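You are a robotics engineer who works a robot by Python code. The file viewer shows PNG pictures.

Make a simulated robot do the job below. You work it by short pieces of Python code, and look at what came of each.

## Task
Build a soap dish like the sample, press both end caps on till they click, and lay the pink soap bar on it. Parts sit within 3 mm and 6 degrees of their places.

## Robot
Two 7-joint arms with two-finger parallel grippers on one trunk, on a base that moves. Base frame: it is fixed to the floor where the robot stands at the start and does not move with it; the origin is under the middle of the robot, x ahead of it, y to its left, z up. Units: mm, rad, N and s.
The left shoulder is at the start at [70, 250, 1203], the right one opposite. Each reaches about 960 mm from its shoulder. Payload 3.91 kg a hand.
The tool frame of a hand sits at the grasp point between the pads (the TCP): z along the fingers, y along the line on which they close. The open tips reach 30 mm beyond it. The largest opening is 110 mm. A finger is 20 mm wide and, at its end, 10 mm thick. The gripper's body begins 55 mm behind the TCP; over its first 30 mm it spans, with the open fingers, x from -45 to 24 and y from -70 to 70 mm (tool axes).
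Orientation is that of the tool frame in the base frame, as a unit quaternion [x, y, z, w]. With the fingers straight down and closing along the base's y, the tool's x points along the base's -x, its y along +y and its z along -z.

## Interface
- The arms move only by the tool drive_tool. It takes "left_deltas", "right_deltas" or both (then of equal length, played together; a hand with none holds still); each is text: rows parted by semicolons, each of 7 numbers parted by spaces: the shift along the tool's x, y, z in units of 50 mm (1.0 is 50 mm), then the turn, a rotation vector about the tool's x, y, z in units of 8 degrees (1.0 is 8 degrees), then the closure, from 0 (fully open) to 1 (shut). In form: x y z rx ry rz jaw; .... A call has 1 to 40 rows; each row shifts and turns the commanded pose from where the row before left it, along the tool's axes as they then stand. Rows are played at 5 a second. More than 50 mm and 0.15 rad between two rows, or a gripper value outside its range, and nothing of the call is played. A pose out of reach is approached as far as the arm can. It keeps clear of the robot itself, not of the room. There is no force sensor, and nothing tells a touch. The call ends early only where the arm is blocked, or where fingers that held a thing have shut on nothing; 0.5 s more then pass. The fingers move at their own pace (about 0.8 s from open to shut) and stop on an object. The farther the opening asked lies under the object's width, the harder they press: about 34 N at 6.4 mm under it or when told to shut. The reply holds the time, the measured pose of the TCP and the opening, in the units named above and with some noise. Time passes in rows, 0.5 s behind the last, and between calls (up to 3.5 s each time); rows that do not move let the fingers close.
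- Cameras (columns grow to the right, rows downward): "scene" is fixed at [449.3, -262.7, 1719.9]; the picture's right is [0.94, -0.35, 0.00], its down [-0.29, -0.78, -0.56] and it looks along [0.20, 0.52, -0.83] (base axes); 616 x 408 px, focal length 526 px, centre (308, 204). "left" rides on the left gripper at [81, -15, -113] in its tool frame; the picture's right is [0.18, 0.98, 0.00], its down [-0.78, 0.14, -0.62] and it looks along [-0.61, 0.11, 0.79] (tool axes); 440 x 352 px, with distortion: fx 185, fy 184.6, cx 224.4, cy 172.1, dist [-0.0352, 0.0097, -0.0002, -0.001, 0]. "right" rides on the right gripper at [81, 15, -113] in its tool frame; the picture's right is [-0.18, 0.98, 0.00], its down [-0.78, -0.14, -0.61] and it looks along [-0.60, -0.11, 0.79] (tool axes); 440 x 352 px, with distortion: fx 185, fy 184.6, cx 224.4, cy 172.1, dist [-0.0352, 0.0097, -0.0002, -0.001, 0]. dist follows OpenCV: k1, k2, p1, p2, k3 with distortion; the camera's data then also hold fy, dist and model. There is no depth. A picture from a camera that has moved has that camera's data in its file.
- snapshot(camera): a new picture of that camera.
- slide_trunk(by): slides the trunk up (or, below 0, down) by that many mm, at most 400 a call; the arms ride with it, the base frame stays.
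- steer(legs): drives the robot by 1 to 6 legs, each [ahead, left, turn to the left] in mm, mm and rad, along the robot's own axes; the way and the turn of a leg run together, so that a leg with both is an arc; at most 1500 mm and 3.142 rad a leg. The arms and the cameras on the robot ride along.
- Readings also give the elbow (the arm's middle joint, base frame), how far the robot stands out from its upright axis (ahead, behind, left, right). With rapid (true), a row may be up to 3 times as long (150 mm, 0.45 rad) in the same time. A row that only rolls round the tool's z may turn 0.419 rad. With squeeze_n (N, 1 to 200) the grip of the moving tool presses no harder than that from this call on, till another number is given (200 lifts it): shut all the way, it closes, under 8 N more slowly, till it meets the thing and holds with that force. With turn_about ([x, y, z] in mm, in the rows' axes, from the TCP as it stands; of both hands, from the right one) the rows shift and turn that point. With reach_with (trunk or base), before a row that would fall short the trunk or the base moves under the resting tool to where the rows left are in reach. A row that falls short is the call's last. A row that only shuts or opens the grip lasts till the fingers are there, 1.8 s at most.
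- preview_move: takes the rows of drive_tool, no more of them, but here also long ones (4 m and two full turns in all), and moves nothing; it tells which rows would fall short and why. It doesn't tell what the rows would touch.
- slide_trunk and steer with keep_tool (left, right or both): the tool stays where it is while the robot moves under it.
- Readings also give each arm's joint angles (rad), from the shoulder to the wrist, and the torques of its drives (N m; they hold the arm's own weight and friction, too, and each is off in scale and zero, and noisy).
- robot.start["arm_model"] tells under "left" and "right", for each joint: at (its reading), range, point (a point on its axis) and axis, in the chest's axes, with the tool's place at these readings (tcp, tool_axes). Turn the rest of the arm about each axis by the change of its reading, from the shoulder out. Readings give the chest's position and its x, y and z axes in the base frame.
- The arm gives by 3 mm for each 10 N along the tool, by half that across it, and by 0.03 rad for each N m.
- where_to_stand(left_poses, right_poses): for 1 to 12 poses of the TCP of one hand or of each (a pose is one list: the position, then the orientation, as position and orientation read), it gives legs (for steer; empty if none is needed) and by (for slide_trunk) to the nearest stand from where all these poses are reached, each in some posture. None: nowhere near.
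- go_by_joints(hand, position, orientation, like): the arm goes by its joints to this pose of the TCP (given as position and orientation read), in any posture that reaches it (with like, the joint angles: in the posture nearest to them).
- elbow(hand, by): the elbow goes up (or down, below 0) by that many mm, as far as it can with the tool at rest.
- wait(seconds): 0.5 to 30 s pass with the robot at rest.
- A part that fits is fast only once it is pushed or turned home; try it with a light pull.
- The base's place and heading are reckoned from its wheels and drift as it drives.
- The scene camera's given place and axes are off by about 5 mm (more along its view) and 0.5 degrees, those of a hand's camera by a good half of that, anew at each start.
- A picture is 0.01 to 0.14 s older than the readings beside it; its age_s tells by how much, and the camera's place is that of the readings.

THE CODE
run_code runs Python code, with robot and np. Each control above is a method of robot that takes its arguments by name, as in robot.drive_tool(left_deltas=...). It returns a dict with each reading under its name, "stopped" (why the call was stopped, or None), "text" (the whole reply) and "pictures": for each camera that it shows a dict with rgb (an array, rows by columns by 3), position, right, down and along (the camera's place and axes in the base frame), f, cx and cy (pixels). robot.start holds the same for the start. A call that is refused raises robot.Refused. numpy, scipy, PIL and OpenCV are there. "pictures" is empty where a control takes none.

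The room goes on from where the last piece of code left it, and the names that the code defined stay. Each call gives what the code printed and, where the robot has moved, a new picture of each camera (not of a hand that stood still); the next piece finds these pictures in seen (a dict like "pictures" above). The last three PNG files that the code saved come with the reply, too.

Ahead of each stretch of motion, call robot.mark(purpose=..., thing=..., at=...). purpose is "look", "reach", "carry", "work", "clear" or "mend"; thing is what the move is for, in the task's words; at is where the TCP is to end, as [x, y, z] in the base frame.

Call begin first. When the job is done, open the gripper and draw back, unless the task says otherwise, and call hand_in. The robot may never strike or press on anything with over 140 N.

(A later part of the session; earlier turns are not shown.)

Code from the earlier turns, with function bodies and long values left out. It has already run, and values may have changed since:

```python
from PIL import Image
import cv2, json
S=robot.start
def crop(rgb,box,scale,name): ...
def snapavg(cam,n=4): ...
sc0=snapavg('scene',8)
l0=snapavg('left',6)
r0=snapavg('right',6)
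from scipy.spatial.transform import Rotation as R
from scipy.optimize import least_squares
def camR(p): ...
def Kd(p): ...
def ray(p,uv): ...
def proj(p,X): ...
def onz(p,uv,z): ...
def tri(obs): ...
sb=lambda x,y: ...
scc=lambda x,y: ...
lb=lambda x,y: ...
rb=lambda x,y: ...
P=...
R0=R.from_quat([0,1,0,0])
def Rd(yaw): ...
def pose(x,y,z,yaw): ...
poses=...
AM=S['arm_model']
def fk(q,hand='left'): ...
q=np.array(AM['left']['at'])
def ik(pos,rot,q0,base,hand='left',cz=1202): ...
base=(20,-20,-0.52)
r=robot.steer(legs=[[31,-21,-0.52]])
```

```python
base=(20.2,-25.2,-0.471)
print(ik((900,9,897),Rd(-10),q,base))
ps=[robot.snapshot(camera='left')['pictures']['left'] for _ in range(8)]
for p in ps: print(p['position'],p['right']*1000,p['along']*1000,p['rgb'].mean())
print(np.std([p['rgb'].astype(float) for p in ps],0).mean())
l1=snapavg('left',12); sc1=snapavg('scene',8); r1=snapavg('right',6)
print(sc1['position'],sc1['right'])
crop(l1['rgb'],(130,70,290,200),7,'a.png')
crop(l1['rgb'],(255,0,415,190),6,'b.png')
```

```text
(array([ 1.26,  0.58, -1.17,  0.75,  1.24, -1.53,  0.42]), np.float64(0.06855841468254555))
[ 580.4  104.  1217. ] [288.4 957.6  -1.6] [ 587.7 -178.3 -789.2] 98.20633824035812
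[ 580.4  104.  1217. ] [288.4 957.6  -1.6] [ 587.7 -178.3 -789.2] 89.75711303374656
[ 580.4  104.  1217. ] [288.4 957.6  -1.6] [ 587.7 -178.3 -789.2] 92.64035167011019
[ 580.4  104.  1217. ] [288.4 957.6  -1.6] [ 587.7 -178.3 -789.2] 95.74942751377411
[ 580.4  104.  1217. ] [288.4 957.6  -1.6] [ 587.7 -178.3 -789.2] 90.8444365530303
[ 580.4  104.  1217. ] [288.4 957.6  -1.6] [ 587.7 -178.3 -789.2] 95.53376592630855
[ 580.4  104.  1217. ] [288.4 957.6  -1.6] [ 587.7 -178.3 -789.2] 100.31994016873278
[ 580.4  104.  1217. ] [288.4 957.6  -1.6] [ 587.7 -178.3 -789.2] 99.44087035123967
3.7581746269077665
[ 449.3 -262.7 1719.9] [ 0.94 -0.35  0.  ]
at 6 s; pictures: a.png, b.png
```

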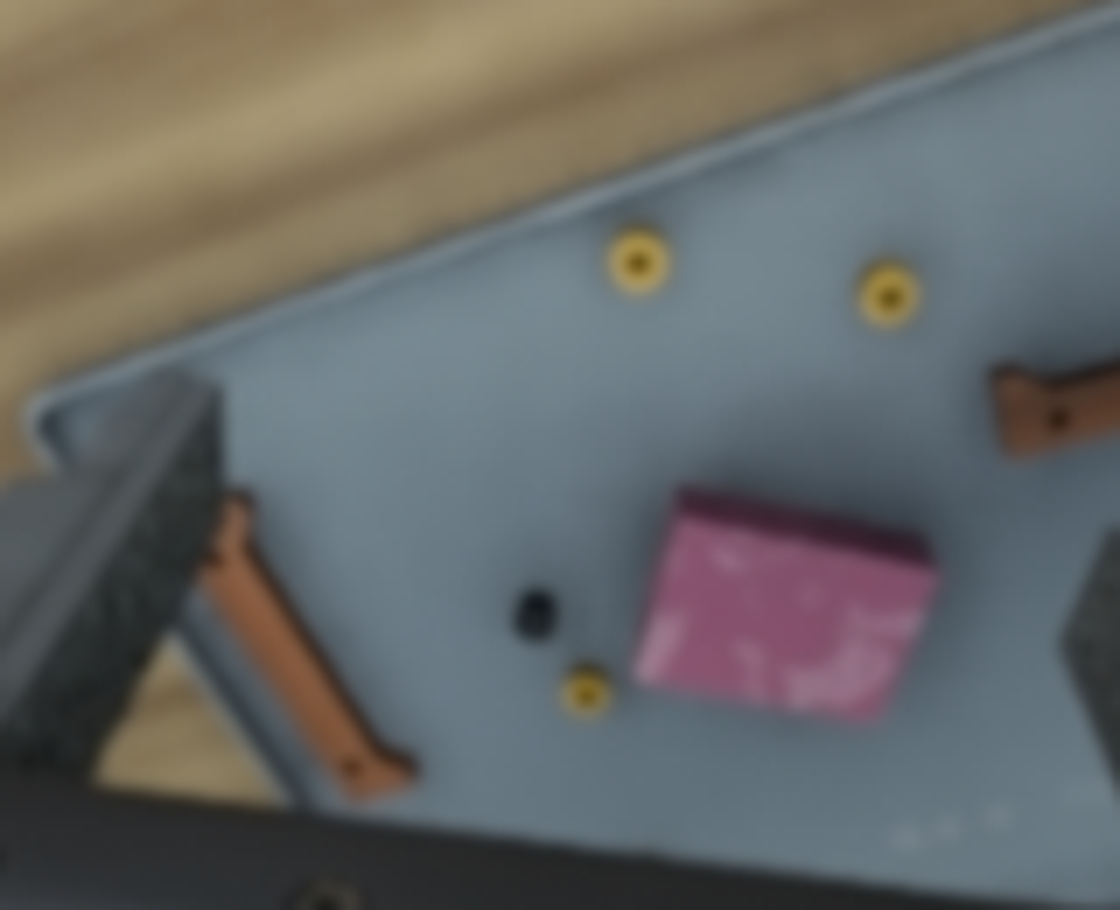

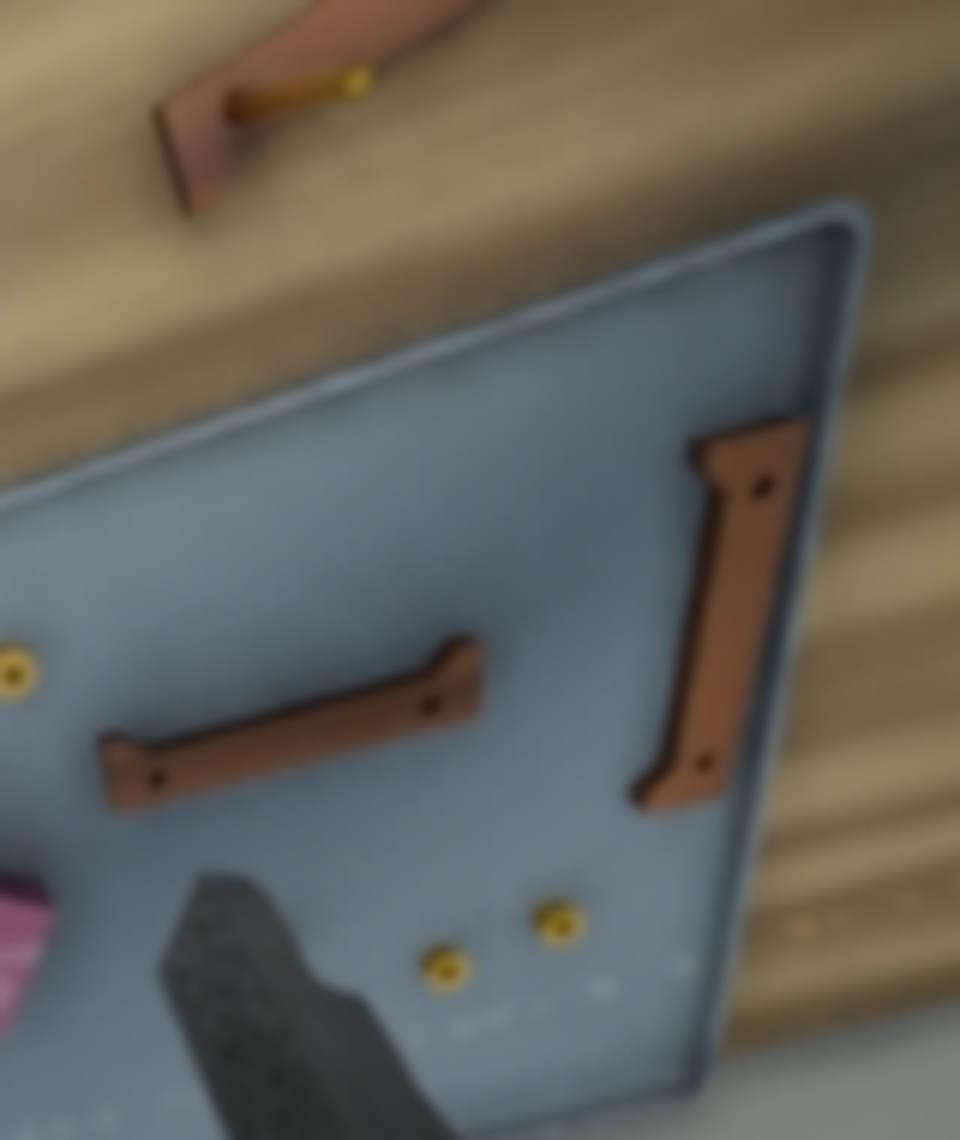

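```python
from scipy.spatial.transform import Slerp
from scipy.interpolate import PchipInterpolator
class St: pass
C=St(); C.p=np.array(r['left_position'],float); C.r=R.from_quat(r['left_orientation']); C.w=110.; C.last=r
def yaw_of(rot): 
    x=rot.apply([0,1,0]); return np.degrees(np.arctan2(-x[0],x[1]))
C.yaw=yaw_of(C.r)
LOG=[]
def rows_from(seq):
    p,rr=C.p.copy(),C.r; out=[]
    for (pn,rn,w) in seq:
        d=rr.inv().apply(np.array(pn)-p)/50; t=np.degrees((rr.inv()*rn).as_rotvec())/8
        out.append(' '.join('%.5f'%v for v in [*d,*t,np.clip(1-w/110,0,1)])); p,rr=np.array(pn,float),rn
    return '; '.join(out)
def play(seq,**kw):
    res=robot.drive_tool(left_deltas=rows_from(seq),**kw)
    C.p=np.array(seq[-1][0],float);C.r=seq[-1][1];C.w=seq[-1][2];C.last=res
    pm=np.array(res['left_position']);rm=R.from_quat(res['left_orientation'])
    LOG.append((C.p.copy(),C.r,{k:v for k,v in res.items() if k!='pictures'}))
    print('t',res['time_s'],'rows',len(seq),'cmd',C.p,'err',pm-C.p,'rot err mrad',(rm*C.r.inv()).as_rotvec()*1000,'w',res['left_gripper_width'],'stopped',res['stopped'])
    print('   q',res['left_joint angles'],'tau',res['left_joint torques'],'chest',res['chest position'])
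    if res['stopped']: print(res['text'])
    return res
def path(via,yaw=None,w=None,vmax=42,wmax=7.6,nmin=2,rot=None,rspan=(0,1),wspan=(0,0.7),rad=25):
    """smooth path through via points (corners rounded), turning and jaw change on the way"""
    pts=[C.p]+[np.array(v,float) for v in via]
    dense=[pts[0]]
    for i in range(1,len(pts)-1):
        a,b,c=pts[i-1],pts[i],pts[i+1]
        la,lc=np.linalg.norm(a-b),np.linalg.norm(c-b)
        pa=b+(a-b)/la*min(rad,la/2); pc=b+(c-b)/lc*min(rad*1.5,lc/2)
        for t in np.linspace(0,1,12): dense.append((1-t)**2*pa+2*t*(1-t)*b+t*t*pc)
    dense.append(pts[-1]); dense=np.array(dense)
    s=np.r_[0,np.cumsum(np.linalg.norm(np.diff(dense,axis=0),axis=1)+1e-9)];L=s[-1]
    if w is None: w=C.w
    if rot is None:
        y1=C.yaw if yaw is None else yaw; y0=C.yaw
        res0=(C.r*Rd(y0).inv()).as_rotvec()
        rf=lambda u:R.from_rotvec(res0*(1-u))*Rd(y0+(y1-y0)*u)
    else:
        rv=(rot*C.r.inv()).as_rotvec(); r0_=C.r; rf=lambda u:R.from_rotvec(rv*u)*r0_
    def prof(t,a=0.3):
        v=1/(1-a)
        return np.where(t<a,v*t*t/2/a,np.where(t>1-a,1-v*(1-t)**2/2/a,v*(t-a/2)))
    for n in range(nmin,80):
        t=np.arange(0,n+1)/n; u=prof(t)
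        ur=prof(np.clip((t-rspan[0])/(rspan[1]-rspan[0]),0,1),0.15)
        uw=np.clip((t-wspan[0])/(wspan[1]-wspan[0]),0,1)
        ps=np.stack([np.interp(u*L,s,dense[:,k]) for k in range(3)],1); rs=[rf(x) for x in ur]
        if np.max(np.diff(u))*L<=vmax and max(np.degrees((rs[i+1]*rs[i].inv()).magnitude()) for i in range(n))<=wmax: break
    return [(ps[i],rs[i],C.w+(w-C.w)*uw[i]) for i in range(1,n+1)]
def go(via,yaw=None,w=None,sq=None,**kw):
    seq=path(via,yaw,w,**kw)
    res=play(seq,**({} if sq is None else {'squeeze_n':sq}))
    if yaw is not None: C.yaw=yaw
    return res
def prev(seq): print(robot.preview_move(left_deltas=rows_from(seq))['text'])
V={}
def look(name,n=8,scene=True):
    p=snapavg('left',n); p['tcp']=np.array(C.last['left_position']); p['quat']=np.array(C.last['left_orientation']); p['w']=C.last['left_gripper_width']; p['cmd']=(C.p.copy(),C.r)
    if scene: p['scene']=snapavg('scene',6)
    V[name]=p; return p
l1['tcp']=C.p.copy(); l1['quat']=C.r.as_quat(); l1['w']=110.3; V['l1']=l1
l0['tcp']=np.array(S['left_position']); l0['quat']=np.array(S['left_orientation']); l0['w']=110.3; V['l0']=l0
print(tri([(sc0,scc(146,199)),(l0,lb(504,343)),(l1,(130+889/7,70+298/7))]))
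print(tri([(sc0,scc(146,401)),(l0,lb(339,269)),(l1,(130+639/7,70+263/7))]))
prev(path([(710,135,950)],yaw=5,w=36))
```

```text
(array([713.29, 132.23, 873.23]), [array([2.8, 0.8]), array([-1.5, -0. ]), array([ 2.6, -2.9])])
(array([685.02,  70.6 , 874.58]), [array([2.6, 0.9]), array([-1.9,  0. ]), array([ 2.4, -2.8])])
every row is in reach
at 6 s; pictures: scene
```

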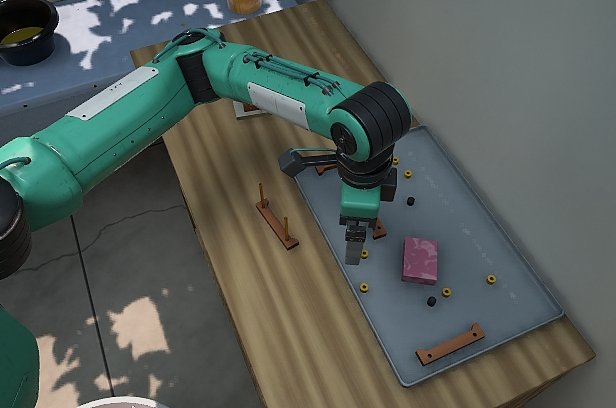

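```python
t=onz(l1,(130+889/7,70+298/7),874); print(t)
robot.mark(purpose="reach",thing="yellow spacer",at=[float(t[0]),float(t[1]),897])
go([(t[0]-1,t[1],945)],yaw=10,w=36)
p=look('s1_above')
crop(p['rgb'],(0,0,440,220),3,'a.png')
crop(p['rgb'],(170,90,280,190),9,'b.png')
```

```text
[717.07 126.49 874.  ]
t 8.3 rows 6 cmd [716.07 126.49 945.  ] err [-3.67 -1.69  1.3 ] rot err mrad [-3.81 -2.34 -6.26] w 35.8 stopped None
   q [1.023, 1.196, -1.049, 1.78, 1.381, -1.611, 1.171] tau [15.43, 10.44, 9.38, 0.91, 0.18, -0.02, -0.13] chest [26.4, -25.4, 1200.6]
at 8 s; pictures: scene, left, a.png, b.png
```

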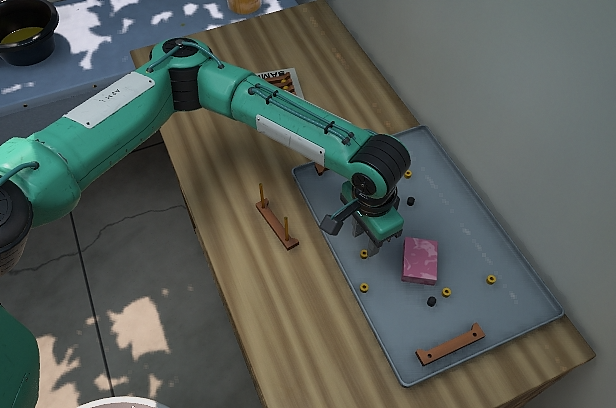

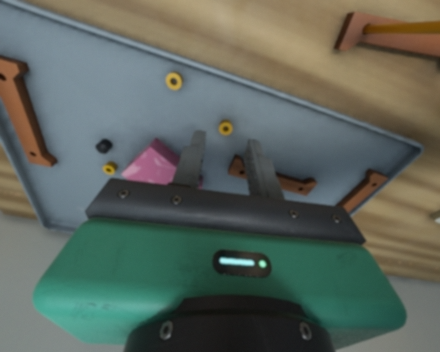

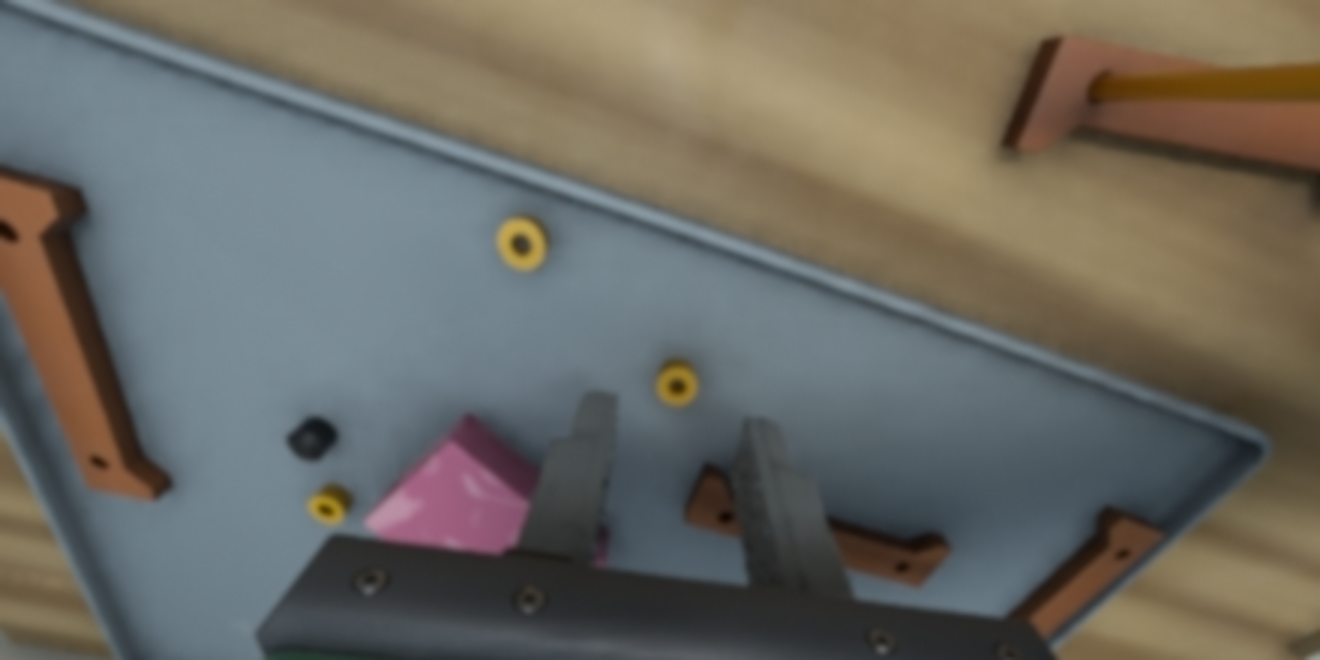

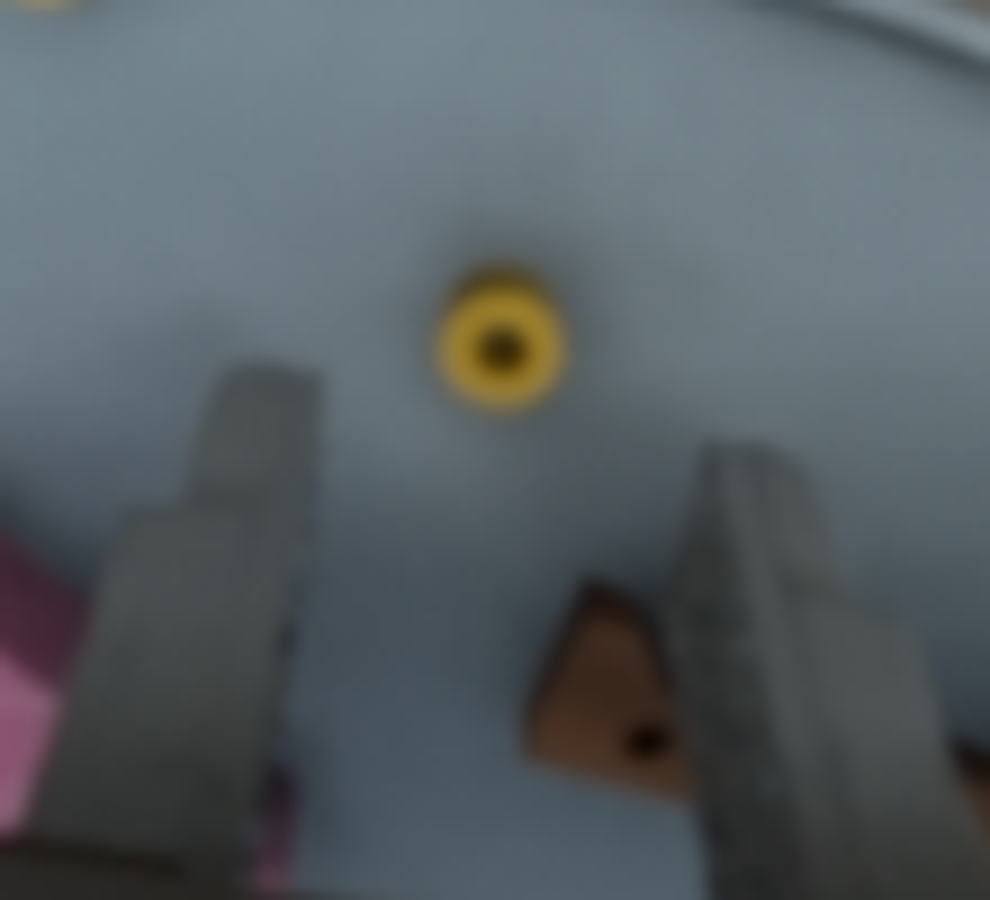

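```python
print(V['s1_above']['position'],seen['left']['position'],C.last['pictures'].keys())
p=robot.snapshot(camera='left')['pictures']['left']; print(p['position'])
ts=[];rs_=[]
for k in ['l0','l1','s1_above']:
    p=V[k];rt=R.from_quat(p['quat']); ts.append(rt.inv().apply(p['position']-p['tcp'])); rs_.append(rt.inv()*R.from_matrix(camR(p)))
    print(k,ts[-1],(rs_[-1].as_matrix().T*1000).ravel())
print(S['pictures']['left']['position'],l0['position'],l1['position'])
```

```text
[ 634.2   96.4 1058.8] [ 634.2   96.4 1058.8] dict_keys([])
[ 634.2   96.4 1058.8]
l0 [  80.43  -13.73 -112.51] [ 177.36  984.15   -0.85 -775.51  139.23 -615.79 -605.91  109.87  787.91]
l1 [  81.19  -15.46 -113.64] [ 177.06  984.2    -0.53 -775.64  139.21 -615.63 -605.83  109.42  788.03]
s1_above [  81.67  -15.37 -112.57] [ 178.7   983.9    -1.78 -776.5   139.92 -614.39 -604.25  111.18  789.  ]
[ 439.2  368.5 1215.4] [ 439.2  368.5 1215.4] [ 580.4  104.  1217. ]
at 8 s; pictures: none, as the robot has not moved
```

```python
for i in range(3):
    w_=robot.wait(seconds=0.5); p=robot.snapshot(camera='left')['pictures']['left']
    print(w_['time_s'],w_['left_position'],w_['left_orientation'],w_['left_joint angles'],w_['robot x, y, heading'],'|',p['position'],p['right']*1000,p['along']*1000)
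```

```text
8.8 [712.4, 124.8, 946.2] [-0.084, 0.996, -0.001, 0.0] [1.023, 1.196, -1.049, 1.78, 1.381, -1.611, 1.171] [20.2, -25.2, -0.471] | [ 634.3   96.4 1058.7] [-340.8  940.1   -2.4] [ 578.6  207.7 -788.8]
9.3 [712.5, 124.8, 946.2] [-0.084, 0.996, -0.001, 0.0] [1.023, 1.196, -1.049, 1.78, 1.381, -1.611, 1.171] [20.2, -25.3, -0.471] | [ 634.3   96.4 1058.7] [-340.7  940.1   -2.4] [ 578.6  207.7 -788.8]
9.8 [712.5, 124.8, 946.2] [-0.084, 0.996, -0.001, 0.0] [1.023, 1.196, -1.049, 1.78, 1.381, -1.611, 1.171] [20.2, -25.3, -0.471] | [ 634.3   96.4 1058.7] [-340.7  940.1   -2.4] [ 578.6  207.6 -788.8]
at 10 s; pictures: scene
```

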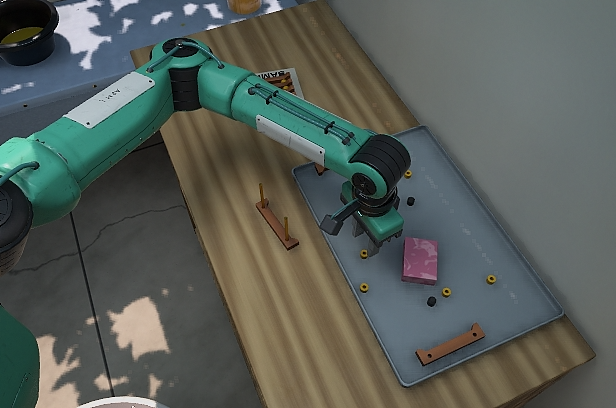

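```python
from scipy.ndimage import gaussian_filter
SS=3
class ROI:
    def __init__(s,p,box,frame=None):
        H,Wd=p['rgb'].shape[:2]
        x0,y0,x1,y1=[int(round(v)) for v in box]; x0=max(x0,0);y0=max(y0,0);x1=min(x1,Wd);y1=min(y1,H)
        s.box=(x0,y0,x1,y1); s.p=p; s.pad=4
        xs=x0-s.pad+(np.arange((x1-x0+2*s.pad)*SS)+.5)/SS; ys=y0-s.pad+(np.arange((y1-y0+2*s.pad)*SS)+.5)/SS
        U,Vv=np.meshgrid(xs,ys); K,d=Kd(p); s.U,s.V=U,Vv
        n=cv2.undistortPointsIter(np.stack([U,Vv],-1).reshape(-1,1,2),K,d,None,None,(3,20,1e-9)).reshape(*U.shape,2)
        s.d=np.concatenate([n,np.ones((*U.shape,1))],-1)@camR(p).T; s.o=np.array(p['position'],float)
        s.sl=s.d[...,:2]/s.d[...,2:3]
        s.img=np.asarray(p['rgb'],float)[y0:y1,x0:x1]
        s.u,s.v=np.meshgrid(np.arange(x0,x1)+.5,np.arange(y0,y1)+.5)
        s.gx=(s.u-s.u.mean())/20;s.gy=(s.v-s.v.mean())/20
    def at(s,z): return s.o[:2]+s.sl*(z-s.o[2])
    def soft(s,sd,z): 
        e=abs(z-s.o[2])/s.p['f']/SS*1.3
        return np.clip(.5-sd/e,0,1)
    def down(s,m,sig):
        h,w=m.shape; m=gaussian_filter(m,sig*SS,mode='nearest').reshape(h//SS,SS,w//SS,SS).mean((1,3))
        return m[s.pad:-s.pad,s.pad:-s.pad]
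    def disc(s,c,z,r): return s.soft(np.linalg.norm(s.at(z)-c,axis=-1)-r,z)
    def cyl(s,c,z0,z1,r,c0=None):
        a=s.at(z0)-(c if c0 is None else c0);b=s.at(z1)-c;ab=b-a
        t=np.clip(-(a*ab).sum(-1)/((ab*ab).sum(-1)+1e-9),0,1)
        return s.soft(np.linalg.norm(a+ab*t[...,None],axis=-1)-r,z1)
def compose(layers):
    out=[];cov=np.zeros_like(layers[0])
    for m in layers[::-1]:
        v=np.clip(np.maximum(m,cov)-cov,0,1); out.append(v); cov=np.maximum(m,cov)
    return [1-cov]+out[::-1]
def solve_lin(roi,basis,mask):
    A=np.stack([b[mask] for b in basis],1);Y=roi.img[mask]
    co=np.linalg.solve(A.T@A+1e-4*np.eye(A.shape[1]),A.T@Y)
    roi.model=np.stack(basis,-1)@co; roi.mask=mask; roi.co=co
    return (A@co-Y).ravel()
def fitgen(roi,basis_fn,par,free,mask,scale=6):
    def f(x):
        q=dict(par);q.update({k:par[k]+v for k,v in zip(free,x)}); return solve_lin(roi,basis_fn(roi,q),mask)
    def J(x):
        f0=f(x);return np.stack([(f(x+0.03*e)-f0)/0.03 for e in np.eye(len(x))],1)
    s=least_squares(f,np.zeros(len(free)),jac=J,loss='soft_l1',f_scale=scale,max_nfev=25,xtol=1e-3,ftol=1e-5)
    q=dict(par);q.update({k:par[k]+v for k,v in zip(free,s.x)}); q['rms']=float(np.sqrt(np.mean(f(s.x)**2))); return q
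def sp_basis(roi,q):
    c=np.array([q['x'],q['y']]);z=q['z']
    hole=roi.disc(c,z,q['rh'])
    L=compose([roi.cyl(c,z-q['h'],z,q['r']),roi.disc(c,z,q['r']),hole,np.minimum(hole,roi.disc(c,z-q['h'],q['rh']))])
    ao=np.exp(-np.clip(np.linalg.norm(roi.at(z-q['h'])-c,axis=-1)-q['r'],0,None)/5)*L[0]
    B=[roi.down(m,q['sig']) for m in L+[ao]]
    return B+[B[0]*roi.gx,B[0]*roi.gy]
DIM=dict(r=7.5,rh=3.2,h=10)
def sig_of(p): return 0.4 if p['f']>300 else 1.1
def fit_spacer(p,uv,z,free=('x','y'),rad=13,**kw):
    X=onz(p,uv,z); 
    ring=np.array([[X[0]+rad*np.cos(a),X[1]+rad*np.sin(a),zz] for a in np.linspace(0,6.28,16) for zz in (z,z-10)]);u=proj(p,ring)
    roi=ROI(p,(*(u.min(0)-1),*(u.max(0)+1)))
    mask=roi.down(roi.cyl(X[:2],z-10,z,rad),0.1)>.5
    par=dict(x=X[0],y=X[1],z=z,sig=sig_of(p),**DIM);par.update(kw)
    q=fitgen(roi,sp_basis,par,list(free),mask); q['uv']=proj(p,[q['x'],q['y'],z])[0]; return q,roi
def showfits(rois,name,s=10):
    H=max(r_.img.shape[0] for r_ in rois); cols=[]
    for r_ in rois:
        h=r_.img.shape[0]; m=r_.mask[...,None]
        cols.append(np.concatenate([np.pad(a,((0,H-h+1),(0,1),(0,0))) for a in (r_.img,r_.model*m,(128+3*(r_.img-r_.model))*m)],0))
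    im=np.clip(np.concatenate(cols,1),0,255).astype(np.uint8); Image.fromarray(im).resize((im.shape[1]*s,im.shape[0]*s),Image.NEAREST).save(name)
def pq(q): return {k:(np.round(v,2).tolist()) for k,v in q.items()}
p=V['s1_above'];ro=[]
for uv in [(225.8,128.8),(174,81.5),(109,169.5)]:
    q_,roi=fit_spacer(p,uv,874,('x','y','r','rh','h','sig'));print(pq(q_));ro.append(roi)
for k in ['s1','s2','s3','s4','s5','s6']:
    q_,roi=fit_spacer(sc0,P[k][0],874,('x','y','r','rh','h'));print(k,pq(q_));ro.append(roi)
showfits(ro,'a.png',7)
```

```text
{'x': 713.95, 'y': 126.39, 'z': 874, 'sig': 1.35, 'r': 7.05, 'rh': 3.2, 'h': 8.99, 'rms': 2.86, 'uv': [225.77, 128.85]}
{'x': 686.05, 'y': 65.05, 'z': 874, 'sig': 1.19, 'r': 7.26, 'rh': 3.19, 'h': 9.47, 'rms': 3.93, 'uv': [173.81, 81.6]}
{'x': 817.19, 'y': 5.96, 'z': 874, 'sig': 1.28, 'r': 6.94, 'rh': 3.57, 'h': 9.32, 'rms': 4.34, 'uv': [108.9, 170.06]}
s1 {'x': 709.01, 'y': 134.69, 'z': 874, 'sig': 0.4, 'r': 7.23, 'rh': 3.3, 'h': 6.79, 'rms': 11.04, 'uv': [364.46, 253.41]}
s2 {'x': 681.38, 'y': 73.45, 'z': 874, 'sig': 0.4, 'r': 7.44, 'rh': 3.17, 'h': 6.94, 'rms': 9.44, 'uv': [364.32, 287.11]}
s3 {'x': 812.38, 'y': 14.82, 'z': 874, 'sig': 0.4, 'r': 7.0, 'rh': 3.25, 'h': 8.47, 'rms': 8.86, 'uv': [446.77, 291.68]}
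s4 {'x': 898.96, 'y': 8.7, 'z': 874, 'sig': 0.4, 'r': 6.97, 'rh': 3.32, 'h': 9.0, 'rms': 8.63, 'uv': [491.7, 278.78]}
s5 {'x': 857.84, 'y': 312.08, 'z': 874, 'sig': 0.4, 'r': 6.96, 'rh': 3.45, 'h': 8.52, 'rms': 8.8, 'uv': [395.39, 159.85]}
s6 {'x': 866.8, 'y': 271.89, 'z': 874, 'sig': 0.4, 'r': 7.02, 'rh': 3.36, 'h': 8.56, 'rms': 8.53, 'uv': [408.14, 173.18]}
at 10 s; pictures: a.png
```

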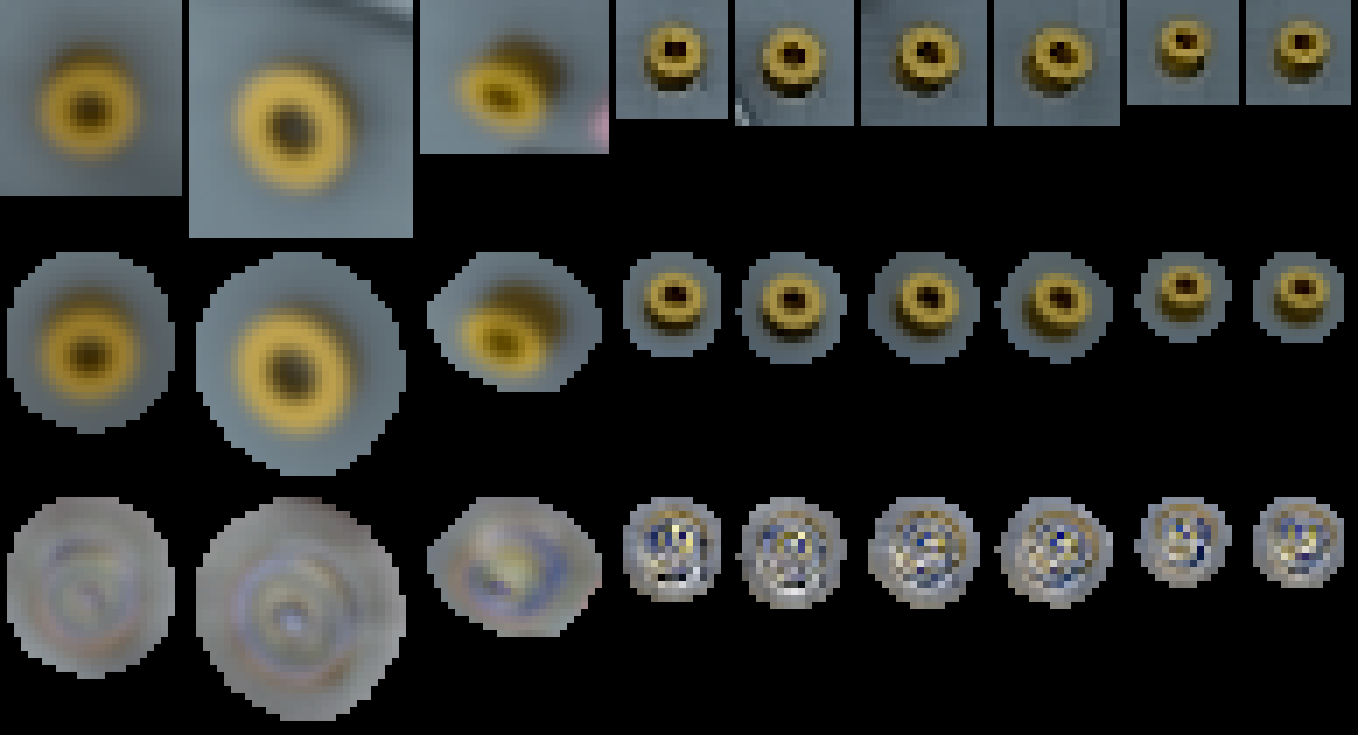

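```python
DIM.update(r=7.0,rh=3.3,h=9)
def sig_of(p): return 0.4 if p['f']>300 else 1.25
SL=dict(L=59,hd=43.5,wb=9,wt=9,hh=9,hf=7,hs=7,t=8,rh=3.3)
def slat_poly(q):
    L,wb,wt,hh,hf,hs=[q[k] for k in('L','wb','wt','hh','hf','hs')]
    return np.array([(-wb,-L),(wt+hh,-L),(wt+hh,-L+hf),(wt,-L+hf+hs),(wt,L-hf-hs),(wt+hh,L-hf),(wt+hh,L),(-wb,L)])
def loc(q,XY):
    a=np.radians(q['a']);d=XY-np.array([q['x'],q['y']]);return d[...,0]*np.cos(a)+d[...,1]*np.sin(a),-d[...,0]*np.sin(a)+d[...,1]*np.cos(a)
def glob(q,u,v):
    a=np.radians(q['a']);return np.array([q['x']+u*np.cos(a)-v*np.sin(a),q['y']+u*np.sin(a)+v*np.cos(a)])
def slat_sd(q,XY):
    u,v=loc(q,XY);v=np.abs(v)
    sl=((u-q['wt'])*q['hs']-(v-(q['L']-q['hf']-q['hs']))*q['hh'])/np.hypot(q['hs'],q['hh'])
    return np.maximum(np.maximum(v-q['L'],-u-q['wb']),np.minimum(u-q['wt'],np.maximum(sl,u-q['wt']-q['hh'])))
def slat_basis(roi,q):
    z=q['z'];t=q['t']
    sds=[slat_sd(q,roi.at(zz)) for zz in np.linspace(z,z-t,6)]
    hs=[glob(q,0,s*q['hd']) for s in(1,-1)]
    hole=np.maximum(*[roi.disc(c,z,q['rh']) for c in hs]);hb=np.maximum(*[roi.disc(c,z-t,q['rh']) for c in hs])
    L=compose([roi.soft(np.min(sds,0),z),roi.soft(sds[0],z),hole,np.minimum(hole,hb)])
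    ao=np.exp(-np.clip(sds[-1],0,None)/5)*L[0]
    B=[roi.down(m,q['sig']) for m in L+[ao]]
    u,v=loc(q,roi.at(z));u=roi.down(u,.1)/20;v=roi.down(v,.1)/60
    return B+[B[i]*g for i in(0,2) for g in(u,v,v*v,u*v)]+[B[1]*v,B[1]*v*v]
def slat_roi(p,par,m=5,excl=None):
    pl=slat_poly(par);pts=np.array([[*glob(par,u+m*np.sign(u),v+m*np.sign(v)),zz] for u,v in pl for zz in(par['z'],par['z']-par['t'])]);u=proj(p,pts)
    roi=ROI(p,(*(u.min(0)-1),*(u.max(0)+1)))
    mask=roi.down((np.minimum(slat_sd(par,roi.at(par['z'])),slat_sd(par,roi.at(par['z']-par['t'])))<m)*1.,.1)>.5
    if p['f']<300: mask&=~handmask(p)[roi.box[1]:roi.box[3],roi.box[0]:roi.box[2]]
    if excl is not None: mask&=~excl(roi)
    return roi,mask
def fit_slat(p,x,y,a,z,free=('x','y','a'),m=5,excl=None,**kw):
    par=dict(x=x,y=y,a=a,z=z,sig=sig_of(p),**SL);par.update(kw)
    for it in range(2):
        roi,mask=slat_roi(p,par,m,excl); par=fitgen(roi,slat_basis,par,list(free),mask)
    par['uv']=proj(p,[[*glob(par,0,s*par['hd']),par['z']] for s in(1,-1)]); return par,roi
CAMT=np.array([81,-15,-113.]);CAMR=R.concatenate(rs_).mean()
CAL=dict(t=CAMT.copy(),r=CAMR)
def toolcam(p):
    M=CAL['r'].as_matrix();d=dict(p);d.update(position=CAL['t'],right=M[:,0],down=M[:,1],along=M[:,2]);return d
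def handmask(p,g=3):
    tc=toolcam(p);m=np.zeros((352,440),np.uint8);h=p['w']/2
    for s in(1,-1):
        for (z0,z1,t0,t1) in[(30,8,9,10),(8,-60,16,22)]:
            pts=[[x,s*(h+tt),z] for x in(-10,10) for z,th in((z0,t0),(z1,t1)) for tt in(0,th)]
            cv2.fillConvexPoly(m,cv2.convexHull(np.round(proj(tc,pts)).astype(np.int32)),1)
    cv2.fillPoly(m,[np.array([(110,178),(345,207),(368,240),(410,315),(400,352),(30,352),(30,290),(85,210)])],1)
    return cv2.dilate(m,np.ones((2*g+1,2*g+1),np.uint8))>0
def slat_init(p,uv1,uv2,z):
    a,b=onz(p,uv1,z),onz(p,uv2,z);d=a-b;return (a[0]+b[0])/2,(a[1]+b[1])/2,np.degrees(np.arctan2(-d[0],d[1])),z
allf=('x','y','a','L','hd','wb','wt','hh','hf','hs','t','rh');ro=[]
for p,u1,u2 in[(sc0,P['C1'][0],P['C2'][0]),(sc0,P['B2'][0],P['B1'][0]),(l1,(281.2,129.6),(327,117.6))]:
    q_,roi=fit_slat(p,*slat_init(p,u1,u2,873),free=allf);print(pq(q_));ro.append(roi)
showfits(ro,'a.png',6)
m=handmask(V['s1_above']);crop(V['s1_above']['rgb']*(1-0.4*m[...,None]),(100,80,380,240),4,'b.png')
```

```text
{'x': 774.38, 'y': -72.66, 'a': 93.51, 'z': 873, 'sig': 0.4, 'L': 59.83, 'hd': 43.48, 'wb': 9.14, 'wt': 8.71, 'hh': 7.38, 'hf': 8.07, 'hs': 8.23, 't': 5.85, 'rh': 3.04, 'rms': 7.14, 'uv': [[429.59, 356.06], [474.54, 334.88]]}
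{'x': 756.57, 'y': 218.85, 'a': -179.17, 'z': 873, 'sig': 0.4, 'L': 59.47, 'hd': 43.66, 'wb': 8.94, 'wt': 9.11, 'hh': 7.74, 'hf': 6.91, 'hs': 8.88, 't': 9.05, 'rh': 3.29, 'rms': 8.46, 'uv': [[379.01, 228.01], [359.69, 192.8]]}
{'x': 765.43, 'y': 210.66, 'a': -179.33, 'z': 873, 'sig': 1.25, 'L': 59.95, 'hd': 44.22, 'wb': 8.19, 'wt': 9.05, 'hh': 7.28, 'hf': 7.45, 'hs': 10.18, 't': 9.12, 'rh': 2.65, 'rms': 2.86, 'uv': [[281.07, 129.77], [326.79, 117.42]]}
at 10 s; pictures: a.png, b.png
```

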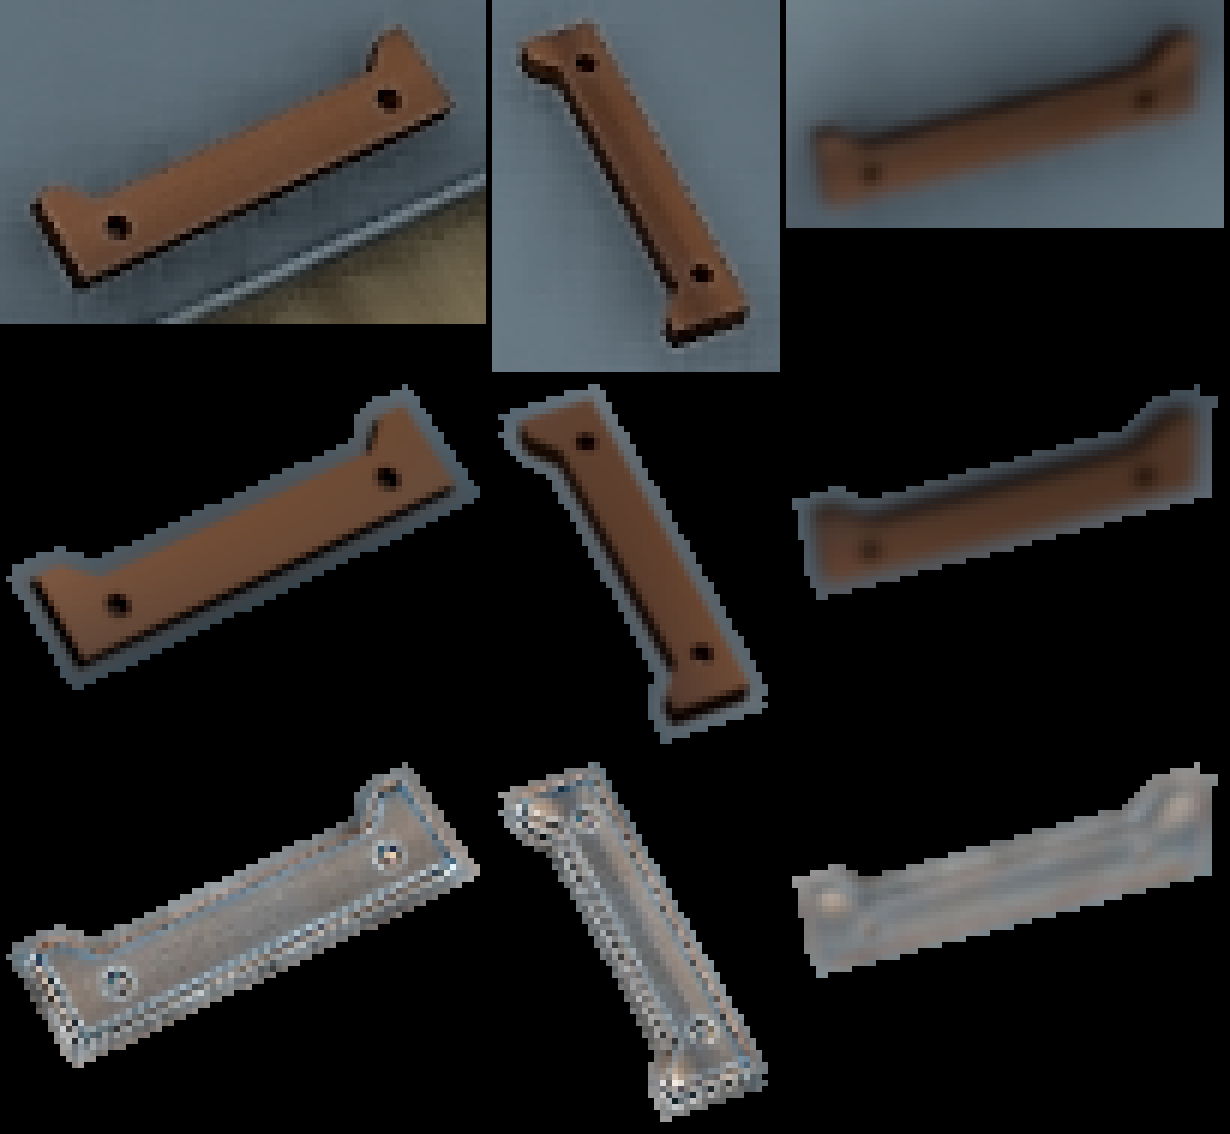

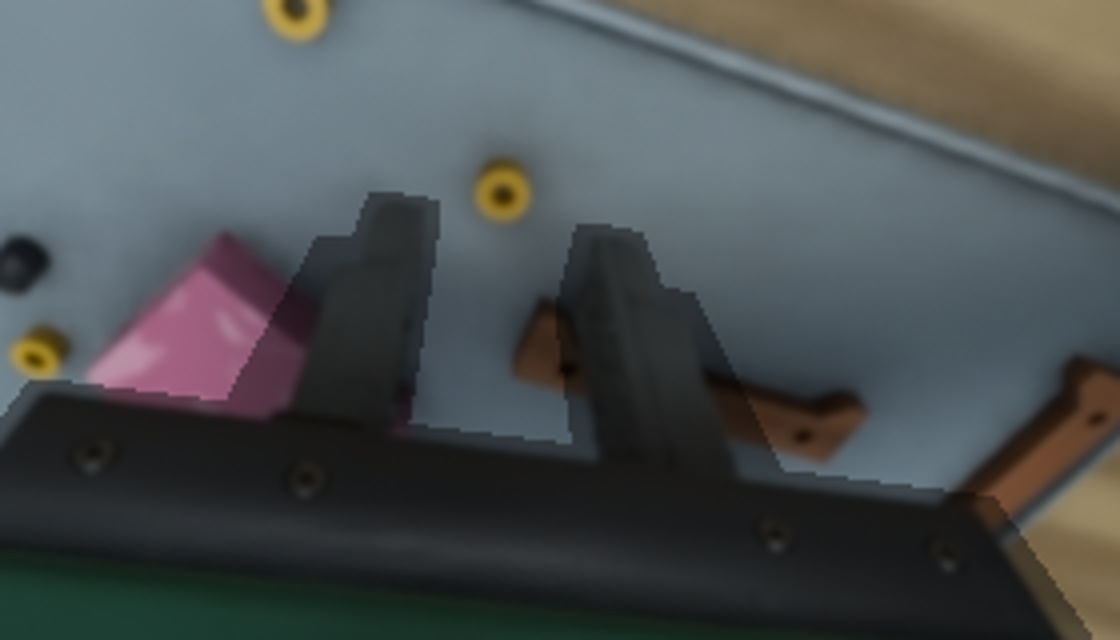

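```python
SL.update(L=59.8,hd=43.8,wb=9,wt=9,hh=7.6,hf=7.6,hs=8.5,t=8.5,rh=3.2)
LM={k:onz(sc0,P[k][0],873.5) for k in['s1','s2','s3','s4','s5','s6','A1','A2','B1','B2','C1','C2']}
HS={'A':('A2','A1'),'B':('B2','B1'),'C':('C1','C2')}  # (+hd, -hd)
def fit_hole(p,uv,z,a,sgn,rad=11):
    X=onz(p,uv,z);par=dict(x=0,y=0,a=a,z=z,sig=sig_of(p),**SL);c=X[:2]-glob(par,0,sgn*SL['hd']);par.update(x=c[0],y=c[1])
    for it,rd in enumerate((22,rad)):
        h=glob(par,0,sgn*SL['hd'])
        u=proj(p,[[h[0]+rd*np.cos(t),h[1]+rd*np.sin(t),z] for t in np.linspace(0,6.28,16)])
        roi=ROI(p,(*(u.min(0)-1),*(u.max(0)+1)));mask=roi.down(roi.disc(h,z,rd),.1)>.5
        if p['f']<300: mask&=~handmask(p)[roi.box[1]:roi.box[3],roi.box[0]:roi.box[2]]
        def bs(roi,q):
            B=slat_basis(roi,q)[:6];return B+[B[2]*roi.gx,B[2]*roi.gy]
        par=fitgen(roi,bs,par,['x','y'],mask)
    par['uv']=proj(p,[*glob(par,0,sgn*SL['hd']),z])[0];return par,roi
def slat_ang(n):
    d=LM[HS[n][0]]-LM[HS[n][1]];return np.degrees(np.arctan2(-d[0],d[1]))
OBS={}
def observe(name,p,keys,off=(0,0,0),show=None):
    ro=[]
    for k in keys:
        uv=proj(p,LM[k]+off)[0]
        if k[0]=='s':
            q_,roi=fit_spacer(p,uv,LM[k][2],rad=14);q_,roi=fit_spacer(p,q_['uv'],LM[k][2],rad=10.5)
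        else: q_,roi=fit_hole(p,uv,LM[k][2],slat_ang(k[0]),1 if HS[k[0]][0]==k else -1)
        OBS[(name,k)]=q_['uv'];ro.append(roi);print(name,k,q_['uv'],'d',q_['uv']-uv,'rms %.1f'%q_['rms'])
    if show and ro: showfits(ro,show,6)
V['sc']=sc0
observe('sc',sc0,list(LM))
observe('l1',l1,['s1','s2','s3','s5','s6','A1','A2','B1','B2','C2'],(8,-8,0),'a.png')
observe('s1_above',V['s1_above'],['s1','s2','s3','A1','B1','C2'],(5,-8,0),'b.png')
observe('l0',l0,['s1','s2','A1','C1','C2'],(2,1,0),'c.png')
```

```text
sc s1 [364.42 253.33] d [0.09 0.17] rms 12.7
sc s2 [364.3  287.11] d [-0.03  0.27] rms 11.7
sc s3 [446.79 291.67] d [0.12 0.17] rms 10.2
sc s4 [491.7  278.78] d [0.2  0.28] rms 9.6
sc s5 [395.39 159.79] d [ 0.06 -0.05] rms 10.2
sc s6 [408.13 173.14] d [0.13 0.14] rms 9.9
sc A1 [323.24 164.89] d [-0.1   0.39] rms 8.2
sc A2 [362.51 153.51] d [0.01 0.35] rms 7.2
sc B1 [359.59 192.65] d [0.09 0.15] rms 7.6
sc B2 [378.95 227.86] d [-0.05  0.36] rms 7.6
sc C1 [429.69 356.05] d [0.02 0.38] rms 6.3
sc C2 [474.76 334.81] d [0.09 0.48] rms 7.1
l1 s1 [257.11 112.38] d [-0.37  0.  ] rms 1.7
l1 s2 [221.24 107.25] d [-0.88 -0.51] rms 1.9
l1 s3 [213.84 169.35] d [-0.77  0.47] rms 2.5
l1 s5 [348.92 154.66] d [0.47 0.83] rms 1.8
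l1 s6 [329.78 162.13] d [0.13 0.89] rms 2.1
l1 A1 [382.25  81.2 ] d [0.62 0.14] rms 1.7
l1 A2 [372.53 127.05] d [0.26 0.69] rms 1.7
l1 B1 [326.54 117.13] d [-0.44  0.21] rms 1.9
l1 B2 [281.03 129.59] d [-0.84  0.12] rms 1.3
l1 C2 [180.42 179.66] d [-1.81  0.98] rms 2.2
s1_above s1 [225.78 128.83] d [-0.87 -0.32] rms 2.4
s1_above s2 [173.87  81.55] d [-1.05 -1.12] rms 3.7
s1_above s3 [108.93 170.01] d [-1.32 -0.34] rms 4.9
s1_above A1 [374.23 184.75] d [-0.3   0.44] rms 1.9
s1_above B1 [300.93 188.86] d [-0.93  0.35] rms 2.8
s1_above C2 [ 33.08 154.23] d [-4.18 -0.65] rms 2.5
l0 s1 [100.48 159.3 ] d [-0.48  1.14] rms 3.3
l0 s2 [ 67.53 144.29] d [-0.74  0.9 ] rms 3.4
l0 A1 [196.57 178.03] d [-1.17  4.34] rms 4.0
l0 C1 [  2.29 153.97] d [-2.7   1.52] rms 2.2
l0 C2 [ 24.36 183.72] d [-1.99  1.86] rms 2.1
at 10 s; pictures: a.png, b.png, c.png
```

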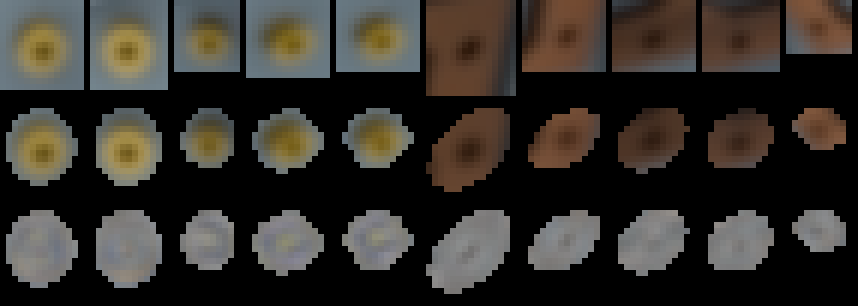

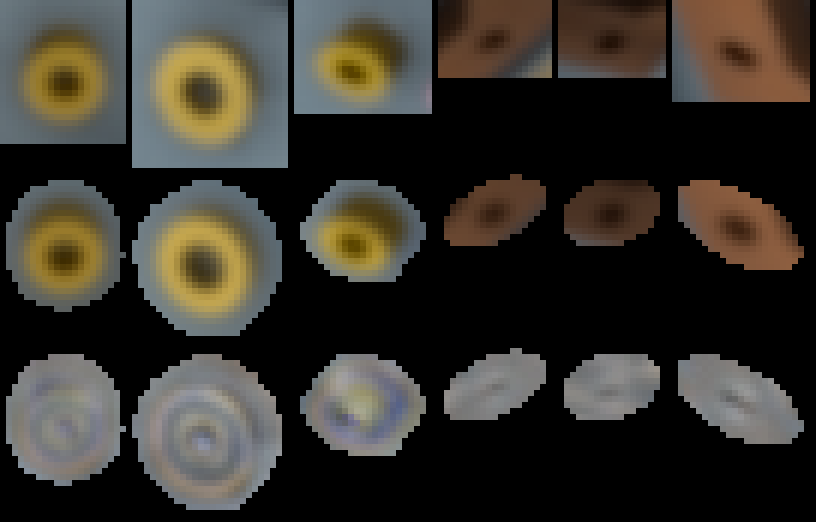

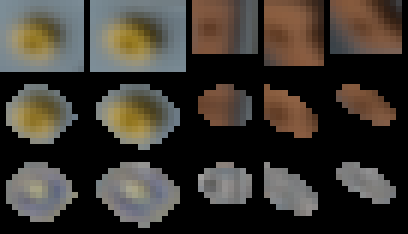

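```python
for k in[('l0','A1'),('l0','C1')]: OBS.pop(k,None)
def toolpose(p,wc=0.5):
    rc=R.from_matrix(camR(p))*CAMR.inv(); pc=np.array(p['position'])-rc.apply(CAMT)
    rt=R.from_quat(p['quat']); 
    return wc*pc+(1-wc)*p['tcp'],R.from_rotvec((rc*rt.inv()).as_rotvec()*max(wc,0.7))*rt
def mk(p,pos,rot,**kw):
    M=rot.as_matrix();d=dict(p);d.update(position=np.array(pos),right=M[:,0],down=M[:,1],along=M[:,2]);d.update(kw);return d
CAL.update(fs=0,pp=np.zeros(2),sc=np.zeros(6),dv={},wc=0.5)
def intr(p,c=None):
    c=c or CAL;return dict(f=185*(1+c['fs']),fy=184.6*(1+c['fs']),cx=224.4+c['pp'][0],cy=172.1+c['pp'][1])
def toolcam(p,c=None):
    c=c or CAL;return mk(p,c['t'],c['r'],**intr(p,c))
def tpose(name,c=None):
    c=c or CAL;p=V[name]
    key=('tp',c['wc'])
    if key not in p: p[key]=toolpose(p,c['wc'])
    t,rt=p[key];d=c['dv'].get(name,np.zeros(6));return t+d[:3],R.from_rotvec(d[3:]/1000)*rt
def cam(name,c=None):
    c=c or CAL;p=V[name]
    if p['f']>300: return scam(p,c)
    t,rt=tpose(name,c);return mk(p,t+rt.apply(c['t']),rt*c['r'],**intr(p,c))
SCR=R.from_matrix(camR(sc0))
def scam(p,c=None):
    c=c or CAL;return mk(p,sc0['position']+c['sc'][:3],R.from_rotvec(c['sc'][3:]/1000)*SCR)
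def zgroup(k): return 'sp' if k[0]=='s' else 'sl' if k[0] in'ABC' else k.split('_')[0]
EXTRA=[]
def BA(wc=0.5,sp=0.4,sr=1.0,verbose=True,keep=True):
    views=sorted({n for n,_ in OBS if V[n]['f']<300});keys=sorted({k for _,k in OBS});zg=sorted({zgroup(k) for k in keys})
    by={}
    for (n,k),uv in OBS.items(): by.setdefault(n,[]).append((k,uv))
    def unpack(x):
        c=dict(t=CAMT+x[:3],r=R.from_rotvec(x[3:6]/1000)*CAMR,fs=x[6]/100,pp=x[7:9],sc=x[9:15],wc=wc);i=15
        c['dv']={n:x[i+6*j:i+6*j+6] for j,n in enumerate(views)};i+=6*len(views)
        z=dict(zip(zg,x[i:i+len(zg)]));i+=len(zg)
        return c,{k:np.r_[x[i+2*j:i+2*j+2],z[zgroup(k)]] for j,k in enumerate(keys)},z
    def f(x,det=False):
        c,L,z=unpack(x);o=[];D={}
        for n,ob in by.items():
            e=proj(cam(n,c),[L[k] for k,_ in ob])-np.array([uv for _,uv in ob]);o.append((e/0.15).ravel());D[n]=dict(zip([k for k,_ in ob],np.round(e,2).tolist()))
        if det: return D
        e=np.concatenate(o);o=[np.sign(e)*np.sqrt(2*4*(np.sqrt(1+e*e/4)-1))]
        o+=[x[:3]/2.5,x[3:6]/5,[x[6]/0.3],x[7:9]/0.5,x[9:12]/10,x[12:15]/12]
        for n in views: o.append(c['dv'][n]/(np.array([10,10,sp,sr,sr,20]) if n=='l0' else np.array([sp]*3+[sr]*3)))
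        for g in EXTRA: o.append(np.atleast_1d(g(c,L,z)))
        return np.concatenate(o)
    x0=np.r_[np.zeros(15+6*len(views)),[np.mean([LM[k][2] for k in keys if zgroup(k)==g]) for g in zg],np.concatenate([LM[k][:2] for k in keys])]
    s=least_squares(lambda d:f(x0+d),np.zeros(len(x0)),max_nfev=30,diff_step=None);x=x0+s.x;c,L,z=unpack(x);sd=np.sqrt(np.diag(np.linalg.inv(s.jac.T@s.jac)))
    print('cost %.1f n %d'%(2*s.cost,2*len(OBS)),'ext',x[:9],'+-',sd[:9],'\n scene',x[9:15],'z',{k:round(float(v),2) for k,v in z.items()},sd[15+6*len(views):][:len(zg)])
    if verbose:
        D=f(x,True)
        for n in (by if verbose is True else verbose): print(n,c['dv'].get(n),D[n])
    if keep: CAL.update(c);LM.update(L)
BA()
for k,v in LM.items(): print(k,v)
print([np.linalg.norm(LM[a]-LM[b]) for a,b in HS.values()])
def overlay(p,box,s,name,lines=(),pts=()):
    im=Image.fromarray(np.clip(p['rgb'],0,255).astype(np.uint8)).crop(box);im=np.array(im.resize((im.width*s,im.height*s),Image.BICUBIC))
    for l in lines:
        u=(proj(p,l)-box[:2])*s-.5;cv2.polylines(im,[np.round(u*16).astype(np.int32)],False,(0,255,0),1,cv2.LINE_AA,4)
    for X in pts:
        u=(proj(p,X)[0]-box[:2])*s-.5;cv2.drawMarker(im,tuple(int(round(v)) for v in u),(255,0,0),cv2.MARKER_CROSS,9)
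    Image.fromarray(im).save(name)
def fingers(w): return [np.array([[10,s*w/2,-30],[10,s*w/2,30],[-10,s*w/2,30],[-10,s*w/2,-30]]) for s in(1,-1)]+[np.array([[10,s*w/2,30],[10,s*(w/2+10),30],[10,s*(w/2+10),0]]) for s in(1,-1)]
overlay(toolcam(V['s1_above']),(170,110,290,200),9,'a.png',fingers(35.8))
overlay(toolcam(V['l1']),(110,110,350,200),5,'b.png',fingers(110.3))
```

```text
cost 17.3 n 62 ext [-1.07 -1.31  0.61  0.43  3.51  0.02  0.1   0.19  0.2 ] +- [1.34 1.3  2.44 1.68 2.88 4.46 0.26 0.41 0.43] 
 scene [ -0.64 -12.32   9.61  -2.46  -2.53  -4.37] z {'sl': 872.31, 'sp': 870.03} [2.73 2.73]
sc None {'s1': [0.03, -0.04], 's2': [-0.01, -0.0], 's3': [-0.01, 0.01], 's4': [0.0, 0.0], 's5': [0.03, 0.0], 's6': [0.03, -0.0], 'A1': [0.07, -0.15], 'A2': [-0.01, -0.04], 'B1': [-0.09, 0.22], 'B2': [-0.09, 0.08], 'C1': [0.0, -0.0], 'C2': [0.05, -0.05]}
l1 [-0.09 -0.02 -0.06 -0.37  0.18 -0.08] {'s1': [0.02, -0.08], 's2': [0.04, 0.05], 's3': [-0.07, 0.05], 's5': [0.01, -0.03], 's6': [0.0, -0.04], 'A1': [-0.13, -0.13], 'A2': [-0.03, -0.01], 'B1': [0.18, 0.15], 'B2': [0.06, 0.12], 'C2': [-0.08, -0.12]}
s1_above [ 0.08  0.05  0.11  0.14 -0.09  0.12] {'s1': [-0.05, 0.0], 's2': [0.02, -0.04], 's3': [0.05, -0.0], 'A1': [0.02, 0.05], 'B1': [-0.02, -0.01], 'C2': [-0.01, 0.05]}
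l0 [ 3.37 -4.29 -0.06  0.3   0.27 -7.83] {'s1': [0.02, -0.01], 's2': [-0.05, 0.07], 'C2': [0.04, -0.08]}
s1 [716.47 125.56 870.03]
s2 [688.02  63.3  870.03]
s3 [821.09   3.29 870.03]
s4 [909.17  -3.23 870.03]
s5 [868.43 304.93 870.03]
s6 [877.37 264.11 870.03]
A1 [721.9  344.44 872.31]
A2 [810.1  343.19 872.31]
B1 [762.92 252.76 872.31]
B2 [764.09 164.8  872.31]
C1 [737.01 -88.72 872.31]
C2 [825.36 -83.61 872.31]
[np.float64(88.20674924088779), np.float64(87.96411035646834), np.float64(88.50202375694529)]
at 10 s; pictures: a.png, b.png
```

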